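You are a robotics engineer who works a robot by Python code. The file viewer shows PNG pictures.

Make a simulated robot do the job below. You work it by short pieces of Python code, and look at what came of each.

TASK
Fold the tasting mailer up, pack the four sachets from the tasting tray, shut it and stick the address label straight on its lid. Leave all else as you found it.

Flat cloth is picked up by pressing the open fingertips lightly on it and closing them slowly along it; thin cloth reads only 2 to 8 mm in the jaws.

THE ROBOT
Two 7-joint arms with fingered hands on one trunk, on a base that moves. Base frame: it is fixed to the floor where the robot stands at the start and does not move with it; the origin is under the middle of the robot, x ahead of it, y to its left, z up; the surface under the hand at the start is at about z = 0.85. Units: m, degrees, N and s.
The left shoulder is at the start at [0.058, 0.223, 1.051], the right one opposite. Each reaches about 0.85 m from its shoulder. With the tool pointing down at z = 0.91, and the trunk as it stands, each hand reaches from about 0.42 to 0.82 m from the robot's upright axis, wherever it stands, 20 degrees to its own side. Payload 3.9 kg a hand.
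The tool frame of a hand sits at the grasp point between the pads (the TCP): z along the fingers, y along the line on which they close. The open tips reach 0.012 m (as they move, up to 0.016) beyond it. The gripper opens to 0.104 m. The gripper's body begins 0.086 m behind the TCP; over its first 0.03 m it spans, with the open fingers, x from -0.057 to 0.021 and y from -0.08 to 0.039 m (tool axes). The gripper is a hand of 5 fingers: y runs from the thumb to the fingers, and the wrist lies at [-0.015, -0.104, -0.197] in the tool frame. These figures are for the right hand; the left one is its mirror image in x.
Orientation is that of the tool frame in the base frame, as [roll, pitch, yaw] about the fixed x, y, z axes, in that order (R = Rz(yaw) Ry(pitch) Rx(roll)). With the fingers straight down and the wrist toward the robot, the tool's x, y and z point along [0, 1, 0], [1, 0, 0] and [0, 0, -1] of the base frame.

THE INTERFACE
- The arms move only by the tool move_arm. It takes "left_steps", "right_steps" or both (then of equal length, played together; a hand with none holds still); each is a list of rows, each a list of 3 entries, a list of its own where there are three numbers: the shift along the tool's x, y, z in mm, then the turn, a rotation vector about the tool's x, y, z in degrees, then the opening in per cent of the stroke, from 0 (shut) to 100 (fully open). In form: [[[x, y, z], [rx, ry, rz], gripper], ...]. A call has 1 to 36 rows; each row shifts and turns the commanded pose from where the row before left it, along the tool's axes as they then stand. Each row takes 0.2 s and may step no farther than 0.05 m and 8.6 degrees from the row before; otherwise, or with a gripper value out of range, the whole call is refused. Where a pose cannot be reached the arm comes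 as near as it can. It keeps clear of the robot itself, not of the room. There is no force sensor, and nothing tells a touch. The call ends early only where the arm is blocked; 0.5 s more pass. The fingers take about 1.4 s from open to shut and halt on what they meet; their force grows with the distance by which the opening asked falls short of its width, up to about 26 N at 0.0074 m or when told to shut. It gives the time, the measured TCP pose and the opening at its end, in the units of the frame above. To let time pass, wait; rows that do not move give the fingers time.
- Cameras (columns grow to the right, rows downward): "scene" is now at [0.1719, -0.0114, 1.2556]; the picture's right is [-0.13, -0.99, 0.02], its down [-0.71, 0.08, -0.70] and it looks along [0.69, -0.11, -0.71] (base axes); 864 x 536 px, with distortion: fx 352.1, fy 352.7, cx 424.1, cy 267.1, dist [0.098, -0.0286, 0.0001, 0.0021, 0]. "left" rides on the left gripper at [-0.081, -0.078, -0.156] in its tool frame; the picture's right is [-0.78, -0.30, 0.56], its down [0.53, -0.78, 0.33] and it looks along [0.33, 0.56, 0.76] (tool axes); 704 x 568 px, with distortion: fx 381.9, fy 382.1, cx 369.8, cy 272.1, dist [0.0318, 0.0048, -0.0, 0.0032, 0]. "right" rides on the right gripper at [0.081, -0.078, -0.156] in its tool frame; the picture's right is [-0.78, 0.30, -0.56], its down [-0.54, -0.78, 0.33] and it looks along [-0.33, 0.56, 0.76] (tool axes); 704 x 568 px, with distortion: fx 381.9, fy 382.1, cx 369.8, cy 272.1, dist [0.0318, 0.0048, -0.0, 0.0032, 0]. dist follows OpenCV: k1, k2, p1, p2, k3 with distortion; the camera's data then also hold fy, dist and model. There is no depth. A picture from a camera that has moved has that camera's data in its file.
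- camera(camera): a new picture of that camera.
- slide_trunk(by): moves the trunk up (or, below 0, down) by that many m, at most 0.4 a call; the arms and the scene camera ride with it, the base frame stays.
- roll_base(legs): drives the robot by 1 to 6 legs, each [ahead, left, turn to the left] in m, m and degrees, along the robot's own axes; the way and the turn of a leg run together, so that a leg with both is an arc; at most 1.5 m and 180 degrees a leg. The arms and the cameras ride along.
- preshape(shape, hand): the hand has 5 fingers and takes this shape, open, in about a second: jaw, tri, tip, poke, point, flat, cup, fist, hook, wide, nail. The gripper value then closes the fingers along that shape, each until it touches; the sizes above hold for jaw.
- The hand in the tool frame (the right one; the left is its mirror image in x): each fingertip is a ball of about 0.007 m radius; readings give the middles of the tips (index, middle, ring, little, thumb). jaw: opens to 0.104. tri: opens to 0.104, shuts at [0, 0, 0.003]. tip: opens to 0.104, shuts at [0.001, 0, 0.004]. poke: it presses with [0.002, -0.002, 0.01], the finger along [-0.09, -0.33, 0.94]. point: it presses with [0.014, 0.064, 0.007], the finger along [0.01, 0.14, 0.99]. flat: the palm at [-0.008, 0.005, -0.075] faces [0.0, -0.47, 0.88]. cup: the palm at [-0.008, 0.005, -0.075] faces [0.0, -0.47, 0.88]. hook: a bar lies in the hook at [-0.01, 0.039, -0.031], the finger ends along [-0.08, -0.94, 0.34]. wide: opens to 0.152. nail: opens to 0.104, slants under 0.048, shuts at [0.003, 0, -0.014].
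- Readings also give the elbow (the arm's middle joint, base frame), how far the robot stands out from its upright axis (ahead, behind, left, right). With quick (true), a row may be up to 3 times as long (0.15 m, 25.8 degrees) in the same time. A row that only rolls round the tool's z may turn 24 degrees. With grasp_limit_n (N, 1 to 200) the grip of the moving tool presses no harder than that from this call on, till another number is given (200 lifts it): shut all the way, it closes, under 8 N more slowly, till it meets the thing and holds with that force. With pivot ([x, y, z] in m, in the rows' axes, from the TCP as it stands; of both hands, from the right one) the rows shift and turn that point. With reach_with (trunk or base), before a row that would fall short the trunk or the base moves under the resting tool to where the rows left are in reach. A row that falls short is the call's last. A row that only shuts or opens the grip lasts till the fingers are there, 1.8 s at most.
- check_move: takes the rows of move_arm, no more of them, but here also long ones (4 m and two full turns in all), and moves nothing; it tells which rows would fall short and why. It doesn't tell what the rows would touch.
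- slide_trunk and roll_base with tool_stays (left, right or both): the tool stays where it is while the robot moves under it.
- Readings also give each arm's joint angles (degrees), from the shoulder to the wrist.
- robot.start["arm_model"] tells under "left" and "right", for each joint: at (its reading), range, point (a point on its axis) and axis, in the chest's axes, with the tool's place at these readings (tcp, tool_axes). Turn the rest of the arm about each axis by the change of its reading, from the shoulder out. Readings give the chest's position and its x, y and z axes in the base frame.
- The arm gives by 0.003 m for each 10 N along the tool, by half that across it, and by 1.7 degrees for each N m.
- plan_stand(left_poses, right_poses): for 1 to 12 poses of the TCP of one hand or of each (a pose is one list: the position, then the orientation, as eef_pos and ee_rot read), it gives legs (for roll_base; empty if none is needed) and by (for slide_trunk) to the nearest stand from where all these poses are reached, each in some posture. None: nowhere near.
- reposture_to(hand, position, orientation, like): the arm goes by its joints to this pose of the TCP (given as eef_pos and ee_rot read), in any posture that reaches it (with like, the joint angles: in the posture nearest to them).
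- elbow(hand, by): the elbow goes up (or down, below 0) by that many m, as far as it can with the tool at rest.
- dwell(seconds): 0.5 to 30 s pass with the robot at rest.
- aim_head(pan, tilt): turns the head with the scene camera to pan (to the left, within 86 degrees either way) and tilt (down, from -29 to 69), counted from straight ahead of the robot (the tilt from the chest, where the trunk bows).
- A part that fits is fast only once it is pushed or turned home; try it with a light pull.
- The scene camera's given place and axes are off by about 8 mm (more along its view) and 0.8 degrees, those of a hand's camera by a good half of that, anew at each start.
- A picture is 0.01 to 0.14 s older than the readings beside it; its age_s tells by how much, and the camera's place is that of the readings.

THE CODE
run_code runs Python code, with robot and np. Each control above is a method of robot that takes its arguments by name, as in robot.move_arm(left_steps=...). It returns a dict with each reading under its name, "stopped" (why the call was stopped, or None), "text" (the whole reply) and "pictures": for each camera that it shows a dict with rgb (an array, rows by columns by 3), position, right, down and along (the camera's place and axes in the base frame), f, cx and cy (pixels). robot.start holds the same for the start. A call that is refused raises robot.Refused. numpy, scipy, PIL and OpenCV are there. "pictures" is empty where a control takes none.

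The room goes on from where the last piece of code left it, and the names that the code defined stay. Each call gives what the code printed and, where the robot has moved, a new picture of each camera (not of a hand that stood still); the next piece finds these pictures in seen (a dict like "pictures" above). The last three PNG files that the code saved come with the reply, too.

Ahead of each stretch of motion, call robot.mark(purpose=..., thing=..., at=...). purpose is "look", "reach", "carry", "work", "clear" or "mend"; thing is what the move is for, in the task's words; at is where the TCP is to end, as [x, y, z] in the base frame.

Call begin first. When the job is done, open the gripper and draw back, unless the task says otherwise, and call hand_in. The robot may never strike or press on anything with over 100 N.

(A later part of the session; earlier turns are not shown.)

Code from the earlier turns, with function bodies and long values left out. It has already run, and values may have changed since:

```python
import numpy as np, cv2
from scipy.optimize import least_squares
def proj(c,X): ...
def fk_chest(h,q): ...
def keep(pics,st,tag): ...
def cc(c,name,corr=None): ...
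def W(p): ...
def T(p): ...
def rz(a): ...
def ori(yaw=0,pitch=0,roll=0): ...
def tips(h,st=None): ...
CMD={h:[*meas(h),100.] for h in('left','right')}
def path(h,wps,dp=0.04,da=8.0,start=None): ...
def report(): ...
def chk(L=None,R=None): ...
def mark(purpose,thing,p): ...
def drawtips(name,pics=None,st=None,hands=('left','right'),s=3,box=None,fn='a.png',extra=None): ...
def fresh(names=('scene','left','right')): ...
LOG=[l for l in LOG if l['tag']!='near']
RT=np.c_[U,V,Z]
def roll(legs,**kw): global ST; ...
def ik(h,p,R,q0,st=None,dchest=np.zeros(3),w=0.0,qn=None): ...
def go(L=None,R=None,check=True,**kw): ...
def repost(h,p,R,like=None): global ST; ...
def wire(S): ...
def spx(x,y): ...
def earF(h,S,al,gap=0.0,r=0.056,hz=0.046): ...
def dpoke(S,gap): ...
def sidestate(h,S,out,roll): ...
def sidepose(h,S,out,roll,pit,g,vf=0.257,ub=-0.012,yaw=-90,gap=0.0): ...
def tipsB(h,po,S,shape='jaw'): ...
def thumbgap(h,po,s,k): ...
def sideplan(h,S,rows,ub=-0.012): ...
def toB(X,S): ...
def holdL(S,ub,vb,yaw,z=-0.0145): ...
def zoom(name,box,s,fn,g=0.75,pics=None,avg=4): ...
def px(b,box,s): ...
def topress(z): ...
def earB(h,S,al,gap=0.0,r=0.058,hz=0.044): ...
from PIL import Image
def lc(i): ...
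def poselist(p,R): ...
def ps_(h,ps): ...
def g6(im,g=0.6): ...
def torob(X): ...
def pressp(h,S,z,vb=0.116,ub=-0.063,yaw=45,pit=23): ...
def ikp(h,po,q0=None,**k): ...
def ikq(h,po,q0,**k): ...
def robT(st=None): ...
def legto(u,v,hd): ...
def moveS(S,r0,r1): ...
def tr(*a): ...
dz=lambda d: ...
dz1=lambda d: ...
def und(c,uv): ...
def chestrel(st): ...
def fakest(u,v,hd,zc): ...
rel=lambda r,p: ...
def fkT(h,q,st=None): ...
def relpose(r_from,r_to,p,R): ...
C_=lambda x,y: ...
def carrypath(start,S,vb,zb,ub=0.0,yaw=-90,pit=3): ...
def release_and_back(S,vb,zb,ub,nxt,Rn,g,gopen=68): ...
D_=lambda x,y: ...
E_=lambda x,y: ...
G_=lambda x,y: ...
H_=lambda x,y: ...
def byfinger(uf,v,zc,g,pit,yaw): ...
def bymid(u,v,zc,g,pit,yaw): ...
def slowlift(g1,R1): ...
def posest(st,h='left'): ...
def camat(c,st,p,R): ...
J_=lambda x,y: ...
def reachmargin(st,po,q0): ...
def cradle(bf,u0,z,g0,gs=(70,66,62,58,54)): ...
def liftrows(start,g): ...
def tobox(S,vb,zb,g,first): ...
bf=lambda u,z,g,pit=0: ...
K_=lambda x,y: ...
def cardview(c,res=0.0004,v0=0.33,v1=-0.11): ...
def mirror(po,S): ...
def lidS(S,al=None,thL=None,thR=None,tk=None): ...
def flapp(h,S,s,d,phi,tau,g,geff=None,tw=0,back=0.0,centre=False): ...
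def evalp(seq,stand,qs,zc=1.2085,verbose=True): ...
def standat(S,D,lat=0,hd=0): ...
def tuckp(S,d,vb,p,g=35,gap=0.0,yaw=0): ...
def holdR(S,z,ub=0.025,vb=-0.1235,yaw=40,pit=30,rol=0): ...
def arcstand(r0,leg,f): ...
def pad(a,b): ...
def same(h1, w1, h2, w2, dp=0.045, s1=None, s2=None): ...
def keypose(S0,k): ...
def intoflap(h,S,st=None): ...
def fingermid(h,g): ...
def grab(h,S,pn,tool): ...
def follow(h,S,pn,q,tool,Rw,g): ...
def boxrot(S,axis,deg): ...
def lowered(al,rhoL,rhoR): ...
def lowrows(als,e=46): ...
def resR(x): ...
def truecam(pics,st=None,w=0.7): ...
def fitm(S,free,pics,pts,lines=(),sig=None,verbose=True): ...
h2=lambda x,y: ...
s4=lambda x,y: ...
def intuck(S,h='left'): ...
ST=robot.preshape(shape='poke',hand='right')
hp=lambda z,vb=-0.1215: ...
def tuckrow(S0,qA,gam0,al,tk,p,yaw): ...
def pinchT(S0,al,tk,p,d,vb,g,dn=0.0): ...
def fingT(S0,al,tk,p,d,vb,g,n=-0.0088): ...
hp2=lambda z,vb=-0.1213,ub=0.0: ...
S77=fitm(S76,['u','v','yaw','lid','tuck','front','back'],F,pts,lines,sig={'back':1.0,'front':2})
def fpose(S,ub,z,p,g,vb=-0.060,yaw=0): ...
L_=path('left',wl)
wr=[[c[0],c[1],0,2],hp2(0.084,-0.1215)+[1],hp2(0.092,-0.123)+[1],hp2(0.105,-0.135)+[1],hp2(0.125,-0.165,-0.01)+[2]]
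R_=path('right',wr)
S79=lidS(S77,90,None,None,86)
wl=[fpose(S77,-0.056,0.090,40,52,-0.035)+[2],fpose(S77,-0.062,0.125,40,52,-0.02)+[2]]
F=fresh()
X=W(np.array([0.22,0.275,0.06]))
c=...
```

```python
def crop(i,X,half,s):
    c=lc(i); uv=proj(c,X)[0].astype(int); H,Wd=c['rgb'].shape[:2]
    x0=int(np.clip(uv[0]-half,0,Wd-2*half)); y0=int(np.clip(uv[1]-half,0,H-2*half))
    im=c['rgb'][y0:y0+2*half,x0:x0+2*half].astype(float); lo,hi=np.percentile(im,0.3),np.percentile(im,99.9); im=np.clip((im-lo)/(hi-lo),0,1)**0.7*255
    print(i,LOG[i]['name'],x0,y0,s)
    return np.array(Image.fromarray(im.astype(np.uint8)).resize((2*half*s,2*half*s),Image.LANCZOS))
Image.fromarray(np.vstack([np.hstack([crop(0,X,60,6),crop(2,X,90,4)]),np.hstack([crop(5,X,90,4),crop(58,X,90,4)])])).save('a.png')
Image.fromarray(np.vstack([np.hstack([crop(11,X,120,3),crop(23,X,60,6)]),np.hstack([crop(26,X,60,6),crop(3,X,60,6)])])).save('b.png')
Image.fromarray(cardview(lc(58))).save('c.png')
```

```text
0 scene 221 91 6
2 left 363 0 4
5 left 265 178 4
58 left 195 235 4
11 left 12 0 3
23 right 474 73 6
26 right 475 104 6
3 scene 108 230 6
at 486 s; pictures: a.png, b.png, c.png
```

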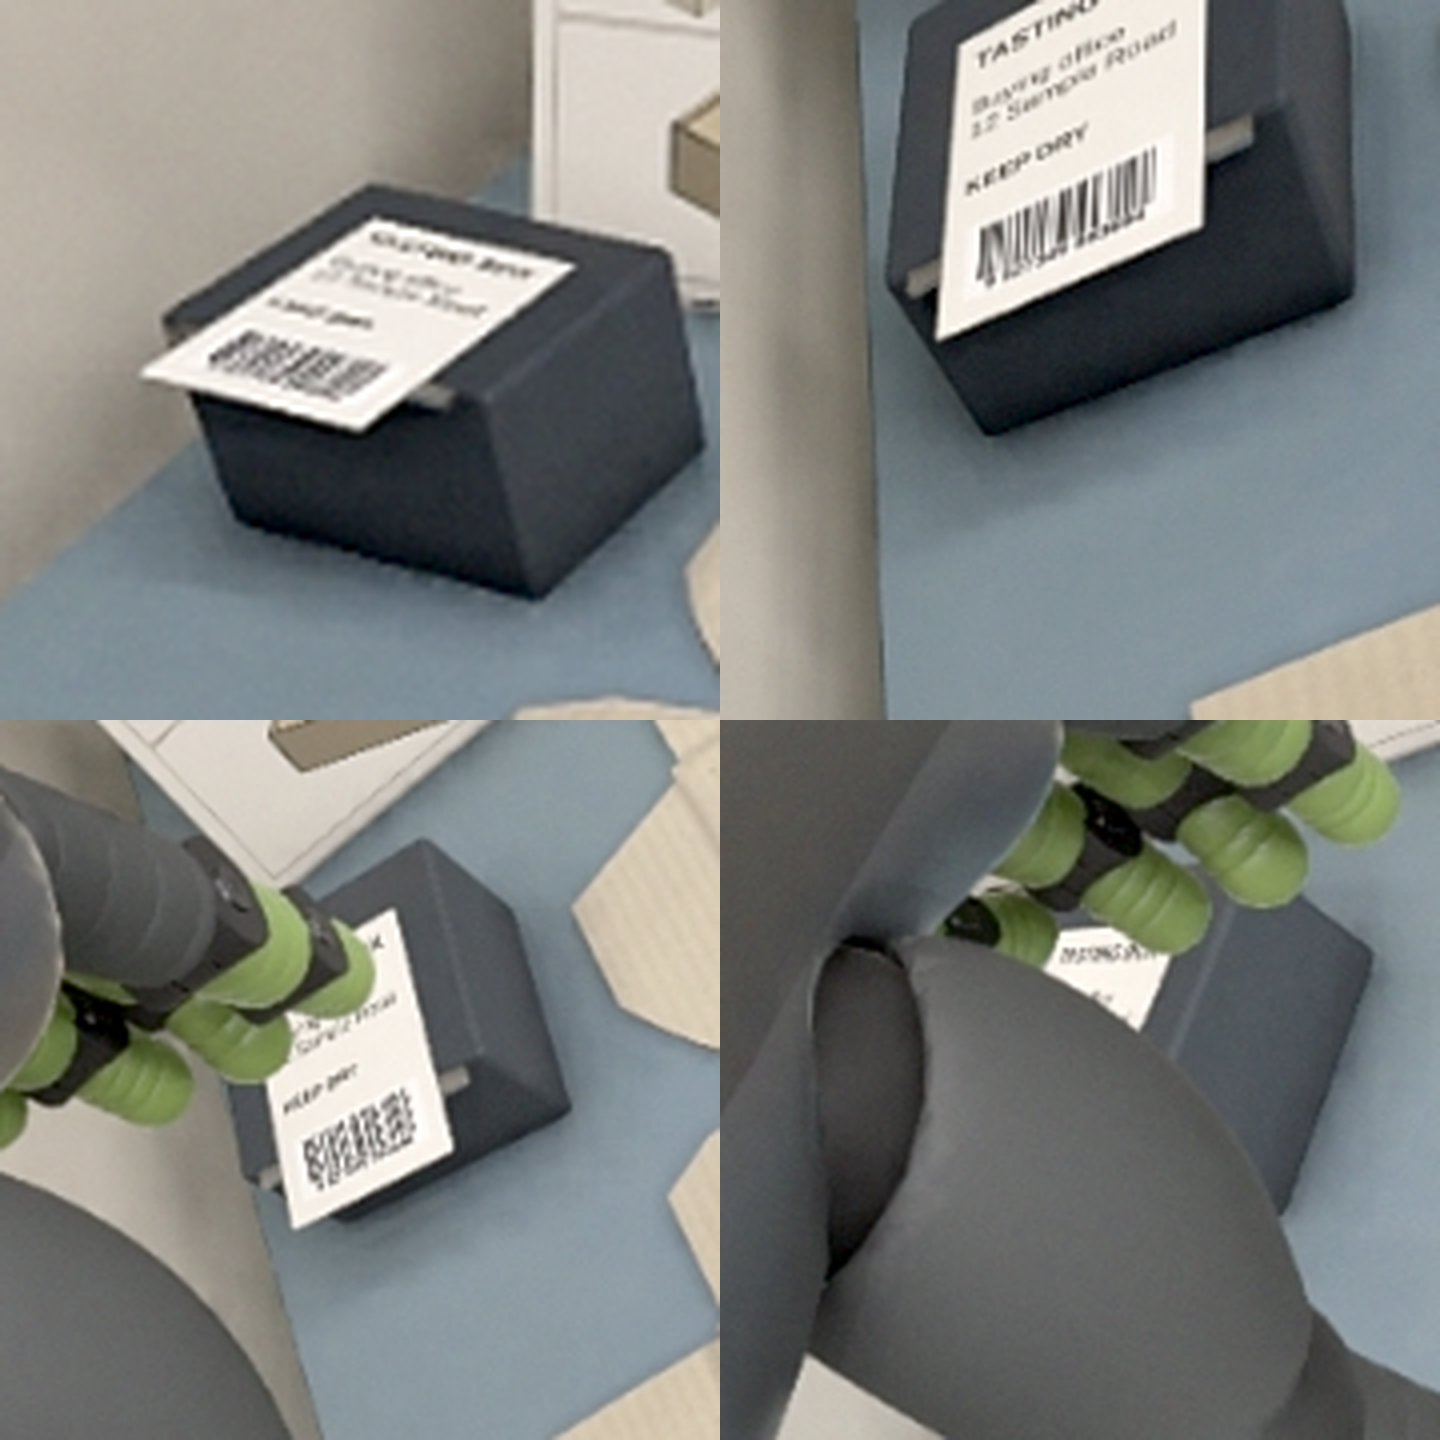

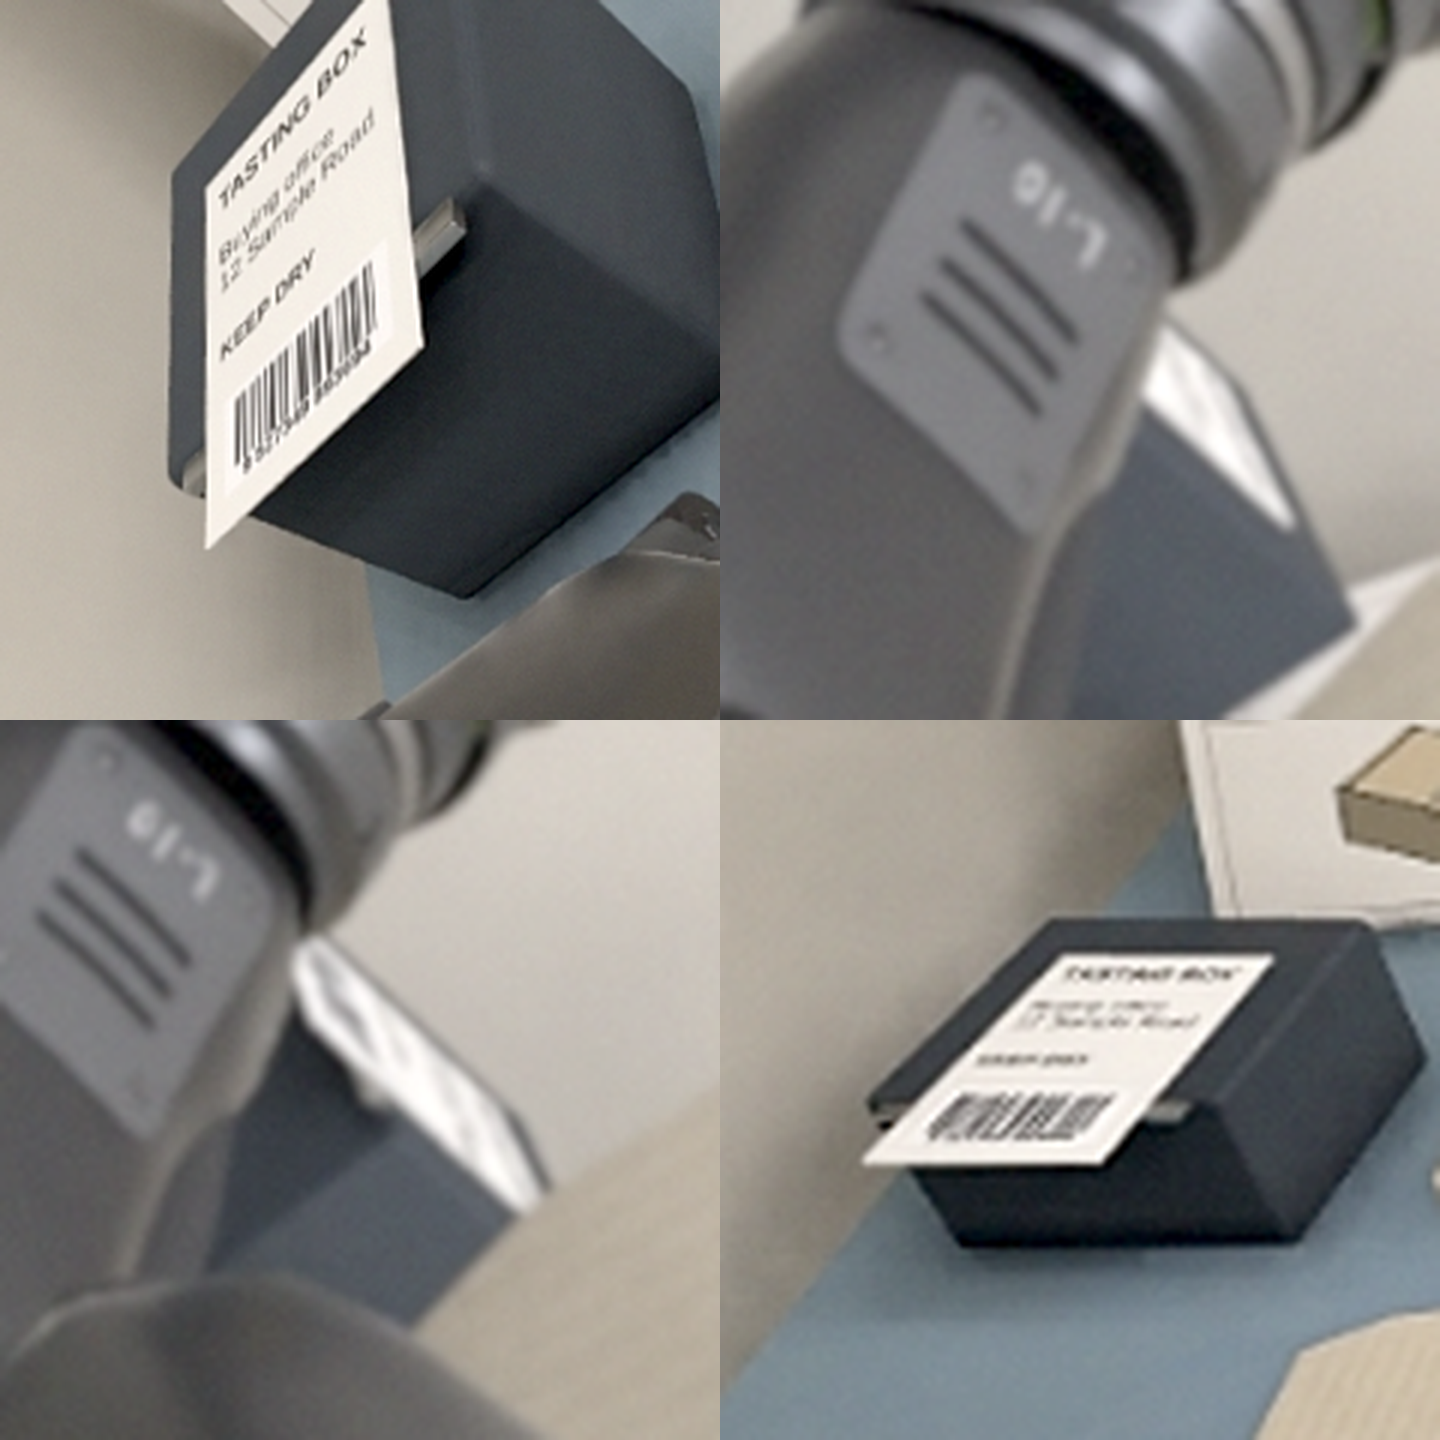

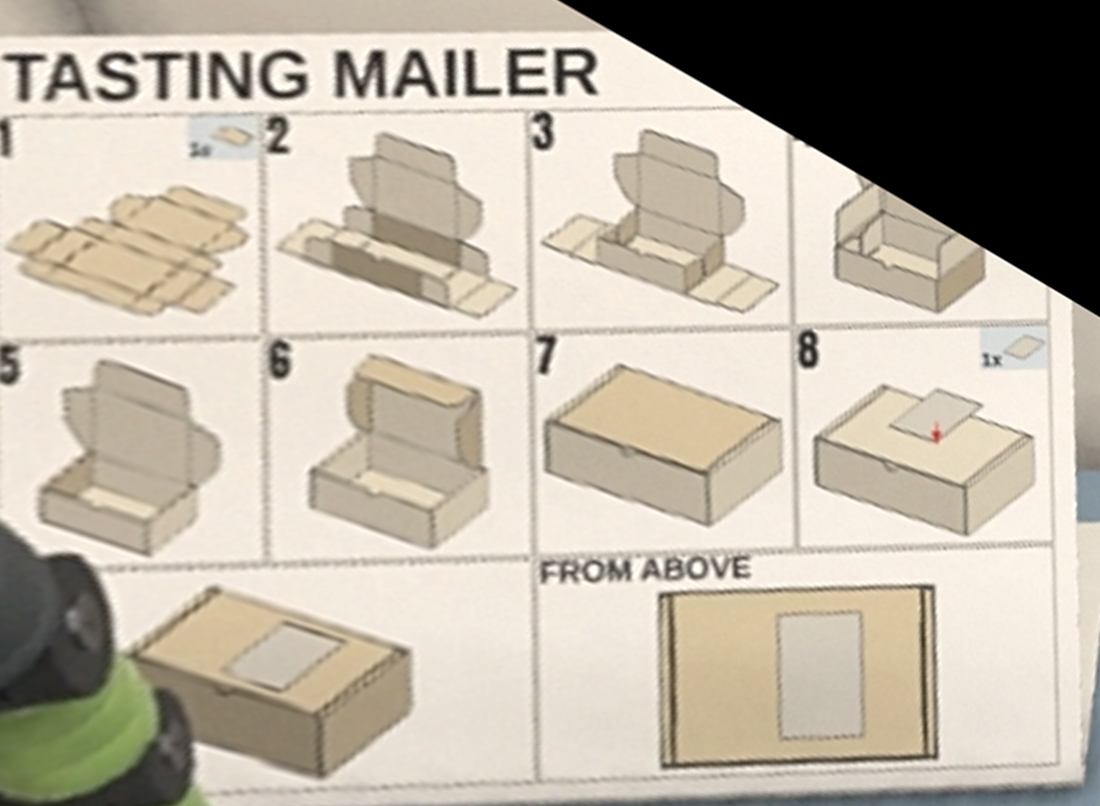

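```python
def px(x0,y0,s,x,y): return np.array([x0+x/s-0.5,y0+y/s-0.5])
obs={0:dict(FL=px(221,91,6,141,376),FR=px(221,91,6,362,430),BR=px(221,91,6,578,266),BL=px(221,91,6,374,217),dFRb=px(221,91,6,540,600),dFRt=px(221,91,6,487,397),dFLb=px(221,91,6,235,520),dBRb=px(221,91,6,706,447),barR=px(221,91,6,452,398)),
2:dict(FL=px(363,0,4,217,341),FR=px(363,0,4,483,227),BL=px(363,0,4,239,44),dFRb=px(363,0,4,634,293),dFLb=px(363,0,4,268,437),dFRt=px(363,0,4,562,100),barR=px(363,0,4,532,122),barL=px(363,0,4,188,277)),
5:dict(FL=px(265,178,4,295,509),FR=px(265,178,4,454,428),BR=px(265,178,4,396,190),dFRb=px(265,178,4,571,388),dFRt=px(265,178,4,482,336),barR=px(265,178,4,468,353)),
11:dict(FL=px(12,0,3,206,549),FR=px(12,0,3,425,346),BL=px(12,0,3,208,187),dFLb=px(12,0,3,465,598),dFRt=px(12,0,3,483,178),barR=px(12,0,3,460,210),barL=px(12,0,3,188,476)),
3:dict(FL=px(108,230,6,142,442),FR=px(108,230,6,386,444),BR=px(108,230,6,554,235),BL=px(108,230,6,340,234),dFRb=px(108,230,6,578,524),dFLb=px(108,230,6,240,528),dFRt=px(108,230,6,497,383),dBRb=px(108,230,6,706,338))}
for k in ('FL','FR','BL','BR','dFRb','dFLb','dFRt','dBRb','barR','barL'):
    ob=[(lc(i),o[k]) for i,o in obs.items() if k in o]
    s=least_squares(lambda x:np.concatenate([proj(c,W(x))[0]-uv for c,uv in ob]),[0.22,0.27,0.06])
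    print(k,np.round(s.x,4),np.round(np.abs(s.fun).max(),1),len(ob))
def labc(x): 
    R_=rz(x[3]); return {k:np.array([x[0],x[1],x[2]])+R_@np.array([a*x[5]/2,b*x[4]/2,0]) for k,a,b in(('FL',-1,1),('FR',-1,-1),('BL',1,1),('BR',1,-1))}
s=least_squares(lambda x:np.concatenate([proj(lc(i),W(labc(x)[k]))[0]-o[k] for i,o in obs.items() for k in('FL','FR','BL','BR') if k in o]),[0.22,0.27,0.07,0,0.08,0.12])
print(np.round(s.x,4),np.round(s.fun,1)); LAB=s.x.copy()
print(robT(),ST['stands out'],ST['trunk travel left (down, up)'],ST['chest position'])
```

```text
FL [0.1695 0.3178 0.0741] 1.4 5
FR [0.1613 0.2429 0.0729] 1.6 5
BL [0.2852 0.3046 0.0738] 0.7 4
BR [0.2732 0.2268 0.075 ] 1.1 3
dFRb [ 0.1937  0.2176 -0.0003] 0.5 4
dFLb [0.2057 0.3336 0.0009] 0.4 4
dFRt [0.1913 0.2198 0.0708] 1.5 5
dBRb [ 0.302   0.2055 -0.0012] 0.2 2
barR [0.1873 0.2271 0.072 ] 1.0 4
barL [0.2008 0.3265 0.0725] 1.0 2
[ 0.2226  0.2733  0.0737 -7.1503  0.0768  0.1156] [-1.2  0.  -1.1  0.4 -0.4  0.9 -1.   0.4 -0.5  0.  -0.2 -0.4 -0.1  0.4
 -0.   0.4  0.5  0.2 -0.2 -1.2  0.8 -0.6  0.  -1.4  0.7 -0.5 -1.5  0.7
 -1.7  0.1  0.2  0.4 -0.   0.4]
[ -0.474569    -0.22134405 -34.17624788] [0.657, 0.353, 0.333, 0.537] [-0.322, 0.069] [0.0064, -0.0221, 1.2063]
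at 486 s; pictures: none, as the robot has not moved
```

```python
def labp(L,dep,dz,p,g,dv=0.0,yaw=0.0):
    R_=ori(L[3]+yaw,p,0); X=np.array(L[:3])+rz(L[3])@np.array([-L[5]/2+dep,dv,dz])
    return [X-R_@np.array([0.001,-0.0005,0.0035]),R_,g]
pre=labp(LAB,-0.055,0.012,59,32); gr=labp(LAB,0.014,0,60,30)
c=CMD['left']
w1=[c[0]+np.array([-0.01,0.10,0.045]),ori(-29,42,0),50]
w2=[np.array([0.0,-0.1,0.17]),ori(-16,48,0),42]
w3=[np.array([0.06,0.2,0.135]),ori(-8,55,0),34]
PL=path('left',[w1,w2,w3,pre],dp=0.045)
print(len(PL))
q=ST['left_joint angles']
for i,w in enumerate(PL+[gr]):
    r_=ikq('left',w,q); q=r_[0]
    if i%3==0 or i>=len(PL)-1: print(i,np.round(w[0],3),np.round(q),round(r_[1],1),'elb',np.round(r_[2],2),'wr',np.round(r_[3],3),round(r_[4]))
chk(L=PL+path('left',[gr],start=PL[-1]))
qR=ST['right_joint angles']
for yaw in (0,20,40):
  for pit in (20,35,50):
    for rol in (0,20):
        po=holdR(S77,0.084,0.048,-0.02,yaw,pit,rol); r_=ikq('right',po,qR); print(yaw,pit,rol,round(r_[1],1),np.round(r_[0]))
```

```text
21
0 [-0.049 -0.516  0.121] [ 44.  15. -69. 109. -28. -86.  72.] 0.0 elb [-0.12 -0.12  0.13] wr [-0.219 -0.396  0.202] 29
3 [-0.048 -0.406  0.153] [ 15.  12. -42. 130. -40. -77.  45.] 0.0 elb [-0.23 -0.05  0.05] wr [-0.229 -0.296  0.227] 14
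6 [-0.028 -0.275  0.16 ] [-14. -16.  -5. 144. -20. -45.  -1.] 10.7 elb [-0.45 -0.09  0.05] wr [-0.215 -0.187  0.218] 0
9 [-0.007 -0.144  0.168] [-29.  14.  15. 144. -13. -32.  32.] 41.2 elb [-0.41  0.1   0.07] wr [-0.184 -0.061  0.185] 0
12 [ 0.017 -0.014  0.16 ] [-46.  16.  43. 144.  12. -22.  29.] 0.0 elb [-0.46  0.16  0.14] wr [-0.191  0.052  0.207] 0
15 [0.043 0.114 0.145] [-37.   9.  63. 125.  85. -25. -42.] 0.0 elb [-0.46  0.12  0.1 ] wr [-0.171  0.168  0.18 ] 19
18 [0.076 0.229 0.119] [-14.  13.  83. 100.  94. -52. -66.] 0.0 elb [-0.35  0.07  0.05] wr [-0.142  0.273  0.142] 36
20 [0.108 0.287 0.088] [ -5.  22.  89.  79.  97. -60. -81.] 0.0 elb [-0.29  0.09  0.06] wr [-0.111  0.329  0.1  ] 45
21 [0.176 0.278 0.076] [  4.  28.  84.  67.  95. -58. -88.] 0.0 elb [-0.23  0.09  0.08] wr [-0.043  0.321  0.084] 51
left hand would fall short: row 7, 8, 9, 10, 11, 12, 13, 14, 15, 16 (row 7: joint 4 at its end (1 is at the shoulder); short by 0.03 m and 1.0 degrees; another posture of the arm reaches the last pose; with reach_with the robot looks for a place from which the rows are in reach)
left fingertips at the last pose, as now bent (base frame): [[0.826, 0.182, 0.953], [0.834, 0.197, 0.953], [0.839, 0.213, 0.956], [0.837, 0.23, 0.963], [0.797, 0.204, 0.894]]
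0 20 0 0.0 [ 71.  13. -78.  68.  18. -58.  68.]
0 20 20 0.0 [ 70.  21. -79.  70.  28. -37.  72.]
0 35 0 0.0 [ 58.  13. -68.  74. -11. -55.  73.]
0 35 20 0.0 [ 60.  22. -74.  75.  -5. -33.  89.]
0 50 0 0.0 [ 50.  13. -67.  73. -38. -51.  89.]
0 50 20 0.0 [ 44.  16. -53.  73. -42. -23.  96.]
20 20 0 0.0 [ 72.  19. -80.  68.  36. -39.  44.]
20 20 20 0.0 [ 71.  21. -77.  59.  79. -25.  13.]
20 35 0 0.0 [ 62.  22. -74.  74.   5. -31.  63.]
20 35 20 0.0 [ 68.  25. -82.  64.  57.  -5.  31.]
20 50 0 0.0 [ 45.  18. -54.  74. -32. -20.  75.]
20 50 20 0.0 [ 51.  21. -59.  62.   4.   7.  60.]
40 20 0 0.0 [ 74.  19. -80.  58.  82. -28.  -9.]
40 20 20 0.0 [ 74.  11. -73.  30. 125. -45. -48.]
40 35 0 0.0 [  78.   24. -100.   63.   22.    1.   64.]
40 35 20 0.0 [  77.   16. -101.   38.    5.   35.   94.]
40 50 0 0.0 [ 56.  23. -66.  62.  -1.   9.  58.]
40 50 20 0.0 [ 65.  15. -77.  33.   0.  43.  77.]
at 486 s; pictures: scene
```

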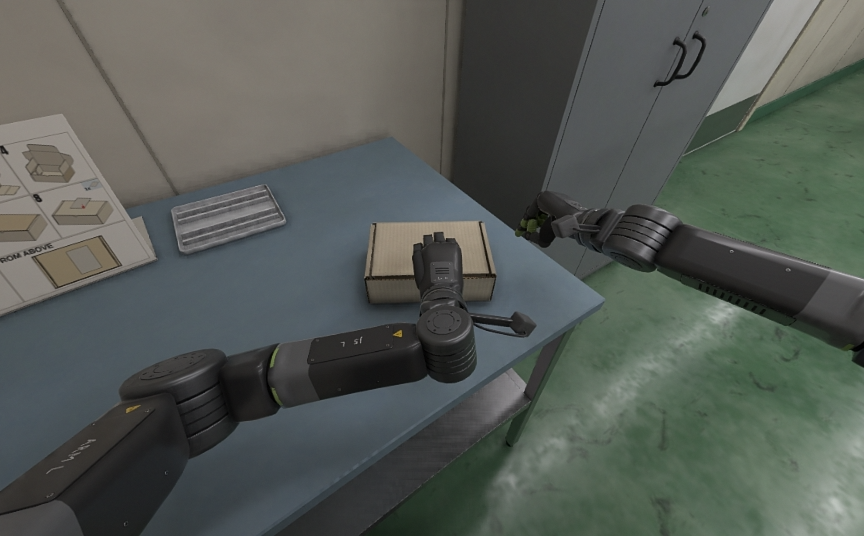

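```python
r0=robT()
c=CMD['left']; up=[c[0]+np.array([-0.005,0.02,0.05]),ori(-34,46,0),45]
for dh in (35,42,50):
    r1=np.array([r0[0],r0[1],r0[2]+dh])
    m=lambda w:list(relpose(r1,r0,w[0],w[1]))+[w[2]]
    w3=[np.array([0.075,0.2,0.135]),ori(-5,55,0),34]
    PL=path('left',[up,m(w3),m(pre),m(gr)],dp=0.045)
    print(dh,len(PL)); chk(L=PL)
    q=ST['left_joint angles']
    for i,w in enumerate(PL):
        r_=ikq('left',w,q); q=r_[0]
    e=relpose(r0,r1,r_[2],np.eye(3))[0]
    print(np.round(q),round(r_[1],1),'elb',np.round(e,2))
```

```text
35 17
left hand would fall short: row 14, 15, 16, 17 (row 14: joint 7 at its end (1 is at the shoulder); short by 0.017 m and 1.0 degrees; another posture of the arm reaches the last pose; with reach_with the robot looks for a place from which the rows are in reach)
left fingertips at the last pose, as now bent (base frame): [[0.807, -0.318, 0.953], [0.822, -0.31, 0.953], [0.835, -0.3, 0.956], [0.844, -0.285, 0.963], [0.796, -0.283, 0.894]]
[ 37.  46. -34.  45.  12.  32.  44.] 0.0 elb [-0.32  0.23  0.18]
42 16
left hand would fall short: row 13, 14, 15, 16 (row 13: joint 7 at its end (1 is at the shoulder); short by 0.023 m and 1.0 degrees; another posture of the arm reaches the last pose; with reach_with the robot looks for a place from which the rows are in reach)
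left fingertips at the last pose, as now bent (base frame): [[0.767, -0.411, 0.953], [0.783, -0.405, 0.953], [0.797, -0.397, 0.956], [0.808, -0.383, 0.963], [0.761, -0.376, 0.894]]
[ 50.  36. -43.  31.   6.  37.  48.] 0.0 elb [-0.3   0.2   0.19]
50 14
left hand would fall short: row 14 (row 14: the arm is stretched; short by 0.01 m and 0.0 degrees; the last pose is in reach with the trunk moved by -0.1 m; with reach_with the robot looks for a place from which the rows are in reach)
left fingertips at the last pose, as now bent (base frame): [[0.708, -0.511, 0.953], [0.725, -0.507, 0.953], [0.74, -0.501, 0.956], [0.753, -0.489, 0.963], [0.707, -0.475, 0.894]]
[ 63.  20. -64.   7.  17.  47.  48.] 9.3 elb [-0.28  0.16  0.22]
at 486 s; pictures: scene
```

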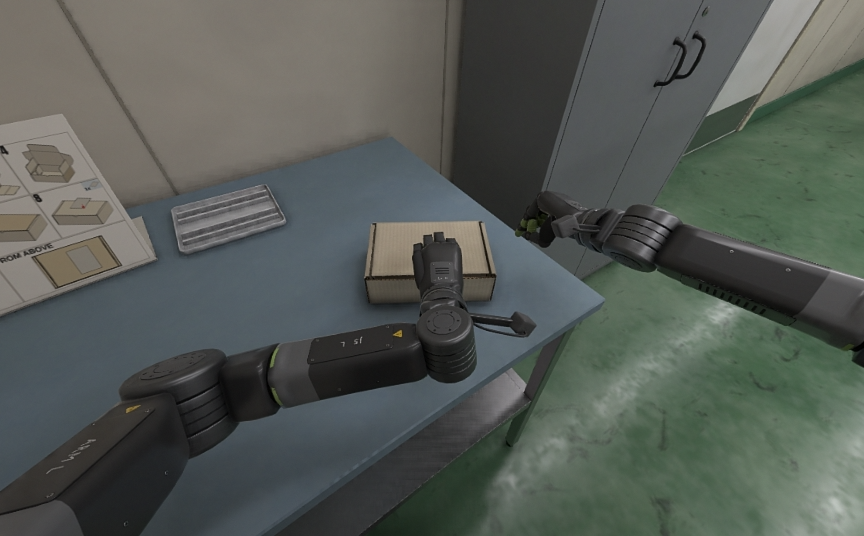

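```python
def fkT(h,q,st):
    C=np.array(st['chest axes']).T; c=np.array(st['chest position']); pp,RR_,pts,_=fk_chest(h,q)
    return T(C@pp+c),RT.T@C@RR_,T(pts@C.T+c)
st1=fakest(r0[0],r0[1],r0[2]+38,ST['chest position'][2])
print(st1['chest position'],np.round(st1['chest axes'],3),np.round(ST['chest axes'],3))
qa=ikq('left',up,ST['left_joint angles'])[0]
print(np.round(qa))
pre=labp(LAB,-0.065,0.035,57,32)
for q0 in ([37,46,-34,45,12,32,44],[45,55,-55,50,30,35,50],[30,35,-10,50,-15,35,50]):
    r_=ik('left',pre[0],pre[1],q0,st=st1); qb=r_[0]; r2=ik('left',gr[0],gr[1],qb,st=st1)
    print(np.round(qb),round(r_[1],1),np.round(r_[2],2),'| grasp',np.round(r2[0]),round(r2[1],1),np.round(r2[2],2))
qa=np.array(ST['left_joint angles'])+[3,0,0,0,0,0,0]
for t in np.linspace(0,1,7):
    p_,R_,pts=fkT('left',qa+(qb-qa)*t,st1); print(round(t,2),np.round(p_,3),'elb',np.round(pts[3],2),'wr',np.round(pts[5],2),'z',np.round(R_[:,2],2))
```

```text
[0.0008631892545002441, -0.03334011710484081, 1.2063] [[ 0.957 -0.291 -0.023]
 [ 0.291  0.957  0.   ]
 [ 0.022 -0.007  1.   ]] [[ 0.576 -0.817 -0.02 ]
 [ 0.817  0.576  0.001]
 [ 0.011 -0.017  1.   ]]
[ 47.  15. -70. 110. -30. -84.  71.]
[ 25.  60. -32.  72.  28.  21.  36.] 0.0 [-0.41  0.29  0.21] | grasp [ 43.  43. -41.  42.  15.  33.  43.] 0.0 [-0.31  0.23  0.18]
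[ 29.  63. -41.  72.  42.  23.  27.] 0.0 [-0.41  0.29  0.22] | grasp [ 47.  46. -55.  42.  31.  35.  36.] 0.0 [-0.31  0.24  0.2 ]
[ 18.  50. -11.  72. -18.  20.  69.] 0.0 [-0.41  0.26  0.16] | grasp [ 40.  39. -25.  42.  -8.  33.  53.] 0.0 [-0.31  0.21  0.16]
0.0 [ 0.075 -0.213  0.132] elb [-0.21  0.07  0.18] wr [-0.14 -0.22  0.21] z [ 0.68  0.07 -0.73]
0.17 [ 0.123 -0.158  0.11 ] elb [-0.24  0.11  0.16] wr [-0.09 -0.15  0.19] z [ 0.66 -0.01 -0.75]
0.33 [ 0.157 -0.083  0.089] elb [-0.27  0.14  0.14] wr [-0.05 -0.07  0.17] z [ 0.66 -0.06 -0.74]
0.5 [0.172 0.008 0.074] elb [-0.31  0.17  0.13] wr [-0.04  0.03  0.14] z [ 0.69 -0.09 -0.72]
0.67 [0.167 0.106 0.07 ] elb [-0.34  0.2   0.13] wr [-0.05  0.13  0.12] z [ 0.73 -0.1  -0.67]
0.83 [0.141 0.202 0.082] elb [-0.38  0.23  0.14] wr [-0.08  0.24  0.12] z [ 0.78 -0.11 -0.61]
1.0 [0.098 0.288 0.111] elb [-0.41  0.26  0.16] wr [-0.12  0.33  0.13] z [ 0.83 -0.1  -0.54]
at 486 s; pictures: none, as the robot has not moved
```

```python
c=CMD['left']; up=[c[0]+np.array([-0.005,0.03,0.065]),ori(-34,48,0),34]
pre=labp(LAB,-0.065,0.04,57,34)
mark('reach','address label',pre[0])
r=go(L=path('left',[up+[3]]),quiet=True)
roll([[0,0,38]])
q=ST['left_joint angles']; print(q)
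qb=ik('left',pre[0],pre[1],[25,58,-30,72,24,21,40])[0]; print(np.round(qb))
print([np.round(fkT('left',np.array(q)+(qb-q)*t,ST)[0],3).tolist() for t in(0,.25,.5,.75,1)])
```

```text
robot [-0.474 -0.223  0.   ] 4.32375212019058 [0.657, 0.353, 0.367, 0.537]
[56.5, 18.5, -80.0, 113.6, -25.8, -90.0, 79.5]
[ 25.  59. -31.  71.  24.  20.  40.]
[[0.037, -0.192, 0.172], [0.097, -0.117, 0.09], [0.125, -0.008, 0.038], [0.128, 0.13, 0.043], [0.098, 0.288, 0.116]]
at 489 s; pictures: scene, right, left
```

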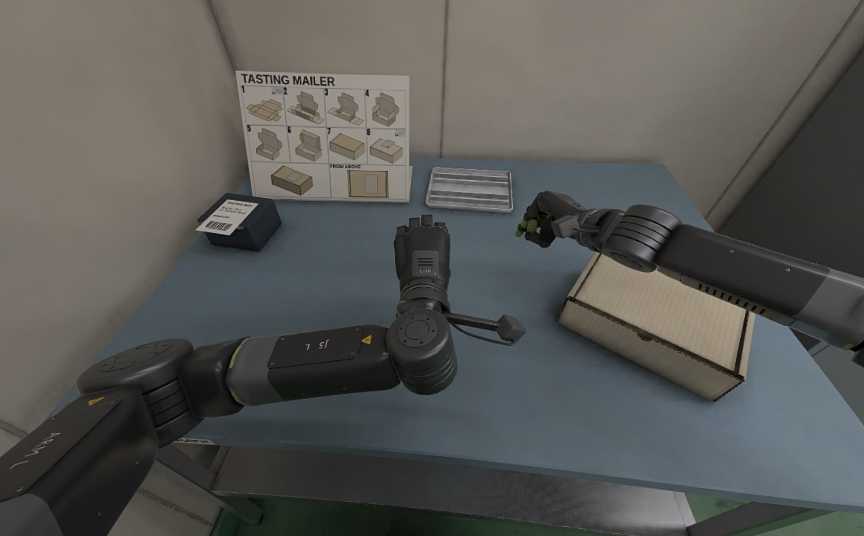

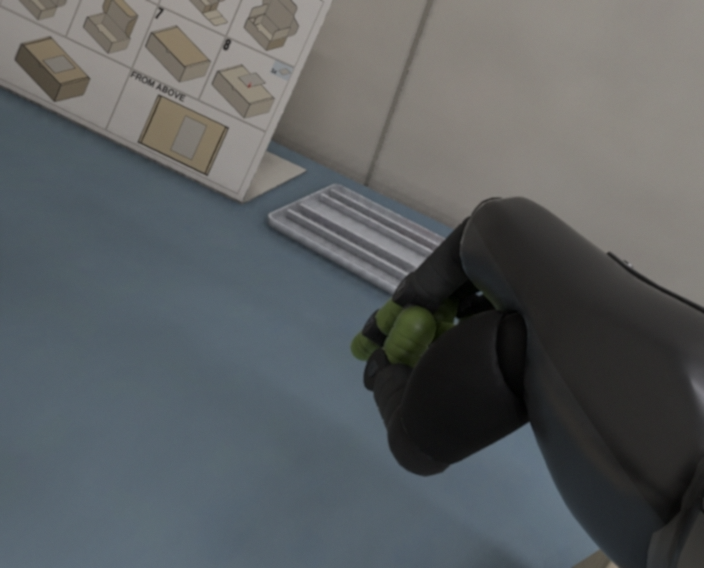

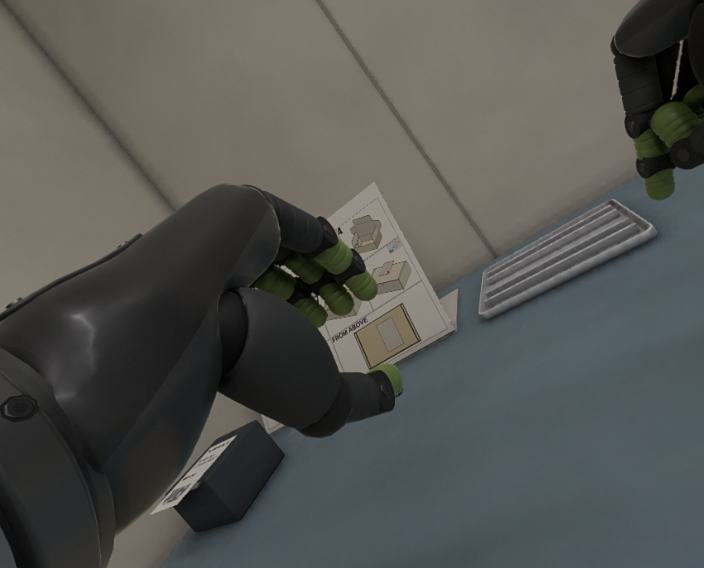

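```python
F=fresh(); keep(F,ST,'label_far')
q=np.array(ST['left_joint angles'])
for dz,p in((0.04,57),(0.06,57),(0.06,62)):
  pre=labp(LAB,-0.065,dz,p,34)
  for q0 in ([18,50,-11,72,-18,20,69],[15,45,0,72,-40,25,85],[22,55,-22,72,5,20,55],[10,35,20,72,-70,35,100]):
    r_=ik('left',pre[0],pre[1],q0); qb=r_[0]
    P=np.array([np.r_[fkT('left',q+(qb-q)*t,ST)[0],fkT('left',q+(qb-q)*t,ST)[2][3][2]] for t in np.linspace(0,1,21)])
    print(dz,p,np.round(qb),round(r_[1],1),'elb',np.round(r_[2],2),'minz',P[:,2].min().round(3),'maxu',P[:,0].max().round(2),'min elbow z',P[:,3].min().round(2))
c=cc(F['scene'],'scene'); 
drawtips('scene',pics=F,s=8,box=(170,170,300,270),fn='a.png',hands=(),extra=[([labc(LAB)[k] for k in('FL','FR','BR','BL','FL')],(255,0,0))])
```

```text
0.04 57 [ 20.  51. -14.  71. -14.  20.  67.] 0.0 elb [-0.41  0.26  0.17] minz 0.092 maxu 0.16 min elbow z 0.15
0.04 57 [ 18.  46.  -5.  71. -35.  22.  82.] 0.0 elb [-0.41  0.24  0.15] minz 0.116 maxu 0.17 min elbow z 0.14
0.04 57 [ 23.  56. -24.  71.  10.  19.  50.] 0.0 elb [-0.41  0.27  0.19] minz 0.053 maxu 0.14 min elbow z 0.16
0.04 57 [ 18.  41.   3.  71. -52.  26.  92.] 0.0 elb [-0.4   0.22  0.13] minz 0.116 maxu 0.18 min elbow z 0.13
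0.06 57 [ 20.  54. -16.  74. -12.  17.  68.] 0.0 elb [-0.42  0.27  0.18] minz 0.098 maxu 0.16 min elbow z 0.15
0.06 57 [ 19.  49.  -6.  74. -36.  20.  85.] 0.0 elb [-0.41  0.25  0.16] minz 0.135 maxu 0.17 min elbow z 0.14
0.06 57 [ 24.  59. -26.  74.  14.  17.  49.] 0.0 elb [-0.42  0.28  0.2 ] minz 0.057 maxu 0.14 min elbow z 0.16
0.06 57 [ 19.  40.   6.  74. -62.  27. 101.] 0.0 elb [-0.4   0.22  0.13] minz 0.136 maxu 0.18 min elbow z 0.12
0.06 62 [ 19.  50. -11.  71.  -9.  22.  60.] 0.0 elb [-0.41  0.25  0.16] minz 0.1 maxu 0.16 min elbow z 0.14
0.06 62 [ 18.  45.  -2.  71. -28.  24.  74.] 0.0 elb [-0.41  0.24  0.14] minz 0.132 maxu 0.17 min elbow z 0.13
0.06 62 [ 22.  56. -23.  71.  19.  23.  41.] 0.0 elb [-0.41  0.27  0.19] minz 0.052 maxu 0.14 min elbow z 0.15
0.06 62 [ 19.  35.  12.  71. -57.  31.  91.] 0.0 elb [-0.39  0.2   0.11] minz 0.136 maxu 0.19 min elbow z 0.11
at 489 s; pictures: a.png
```

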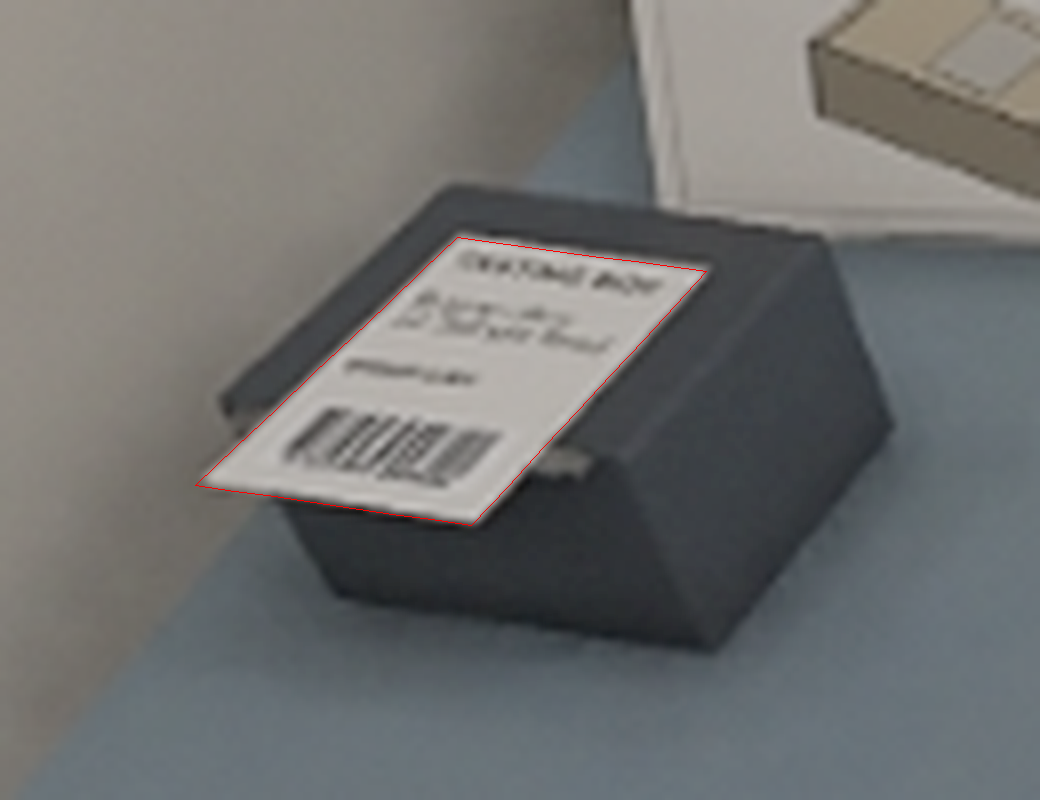

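```python
pre=labp(LAB,-0.065,0.04,57,34)
qb=ik('left',pre[0],pre[1],[18,45,-3,71,-37,23,83])[0]; print(np.round(qb))
P=np.array([fkT('left',q+(qb-q)*t,ST)[0] for t in np.linspace(0,1,11)]); print(np.round(P,3).tolist())
assert P[:,2].min()>0.1 and P[P[:,1]>0.15,0].max()<0.16
mark('reach','address label',pre[0])
repost('left',pre[0],pre[1],like=qb)
report()
F=fresh(); keep(F,ST,'label_pre')
ex=[([labc(LAB)[k] for k in('FL','FR','BR','BL','FL')],(255,0,0))]
drawtips('left',pics=F,s=2,fn='a.png',hands=('left',),extra=ex)
drawtips('scene',pics=F,s=5,box=(100,160,320,330),fn='b.png',hands=('left',),extra=ex)
```

```text
[ 19.  50. -12.  71. -19.  20.  71.]
[[0.037, -0.192, 0.172], [0.072, -0.168, 0.162], [0.104, -0.134, 0.151], [0.13, -0.093, 0.138], [0.149, -0.045, 0.126], [0.161, 0.008, 0.115], [0.164, 0.064, 0.106], [0.159, 0.122, 0.101], [0.146, 0.18, 0.1], [0.125, 0.236, 0.105], [0.098, 0.288, 0.116]]
left jaw p [0.098  0.2871 0.1162] err mm [-0.  -0.8  0.2] rot [-0.1 -0.2 -0. ] w 0.0362 elbow [-0.41  0.25  0.16] q [18.4, 49.6, -9.9, 72.0, -22.4, 19.7, 73.1]
   tips tool [[-6.1, 25.0, 4.4], [11.2, 24.4, 4.7], [26.8, 24.8, 0.2], [41.9, 27.3, -12.5], [-0.2, -25.6, 1.9]]
   tips bench [[114.3, 278.8, 134.8], [116.5, 296.0, 134.1], [114.9, 311.9, 136.9], [107.6, 328.1, 145.8], [85.7, 288.4, 93.7]]
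right poke p [ 0.1566 -0.3516  0.125 ] err mm [ 0.8  1.3 -0.2] rot [ 0.  -0.  -0.1] w 0.0001 elbow [-0.22 -0.67  0.29] q [72.2, 50.9, -83.2, 92.2, 39.5, -23.6, 65.5]
   tips tool [[2.5, -2.6, 1.5], [-8.6, -3.6, -46.6], [-25.1, -7.0, -54.8], [-36.8, -9.7, -62.5], [5.9, -4.4, -41.2]]
   tips bench [[153.9, -349.2, 123.5], [142.0, -380.3, 159.9], [141.6, -399.1, 159.8], [140.6, -413.2, 161.1], [138.3, -365.3, 160.1]]
at 493 s; pictures: scene, left, a.png, b.png
```

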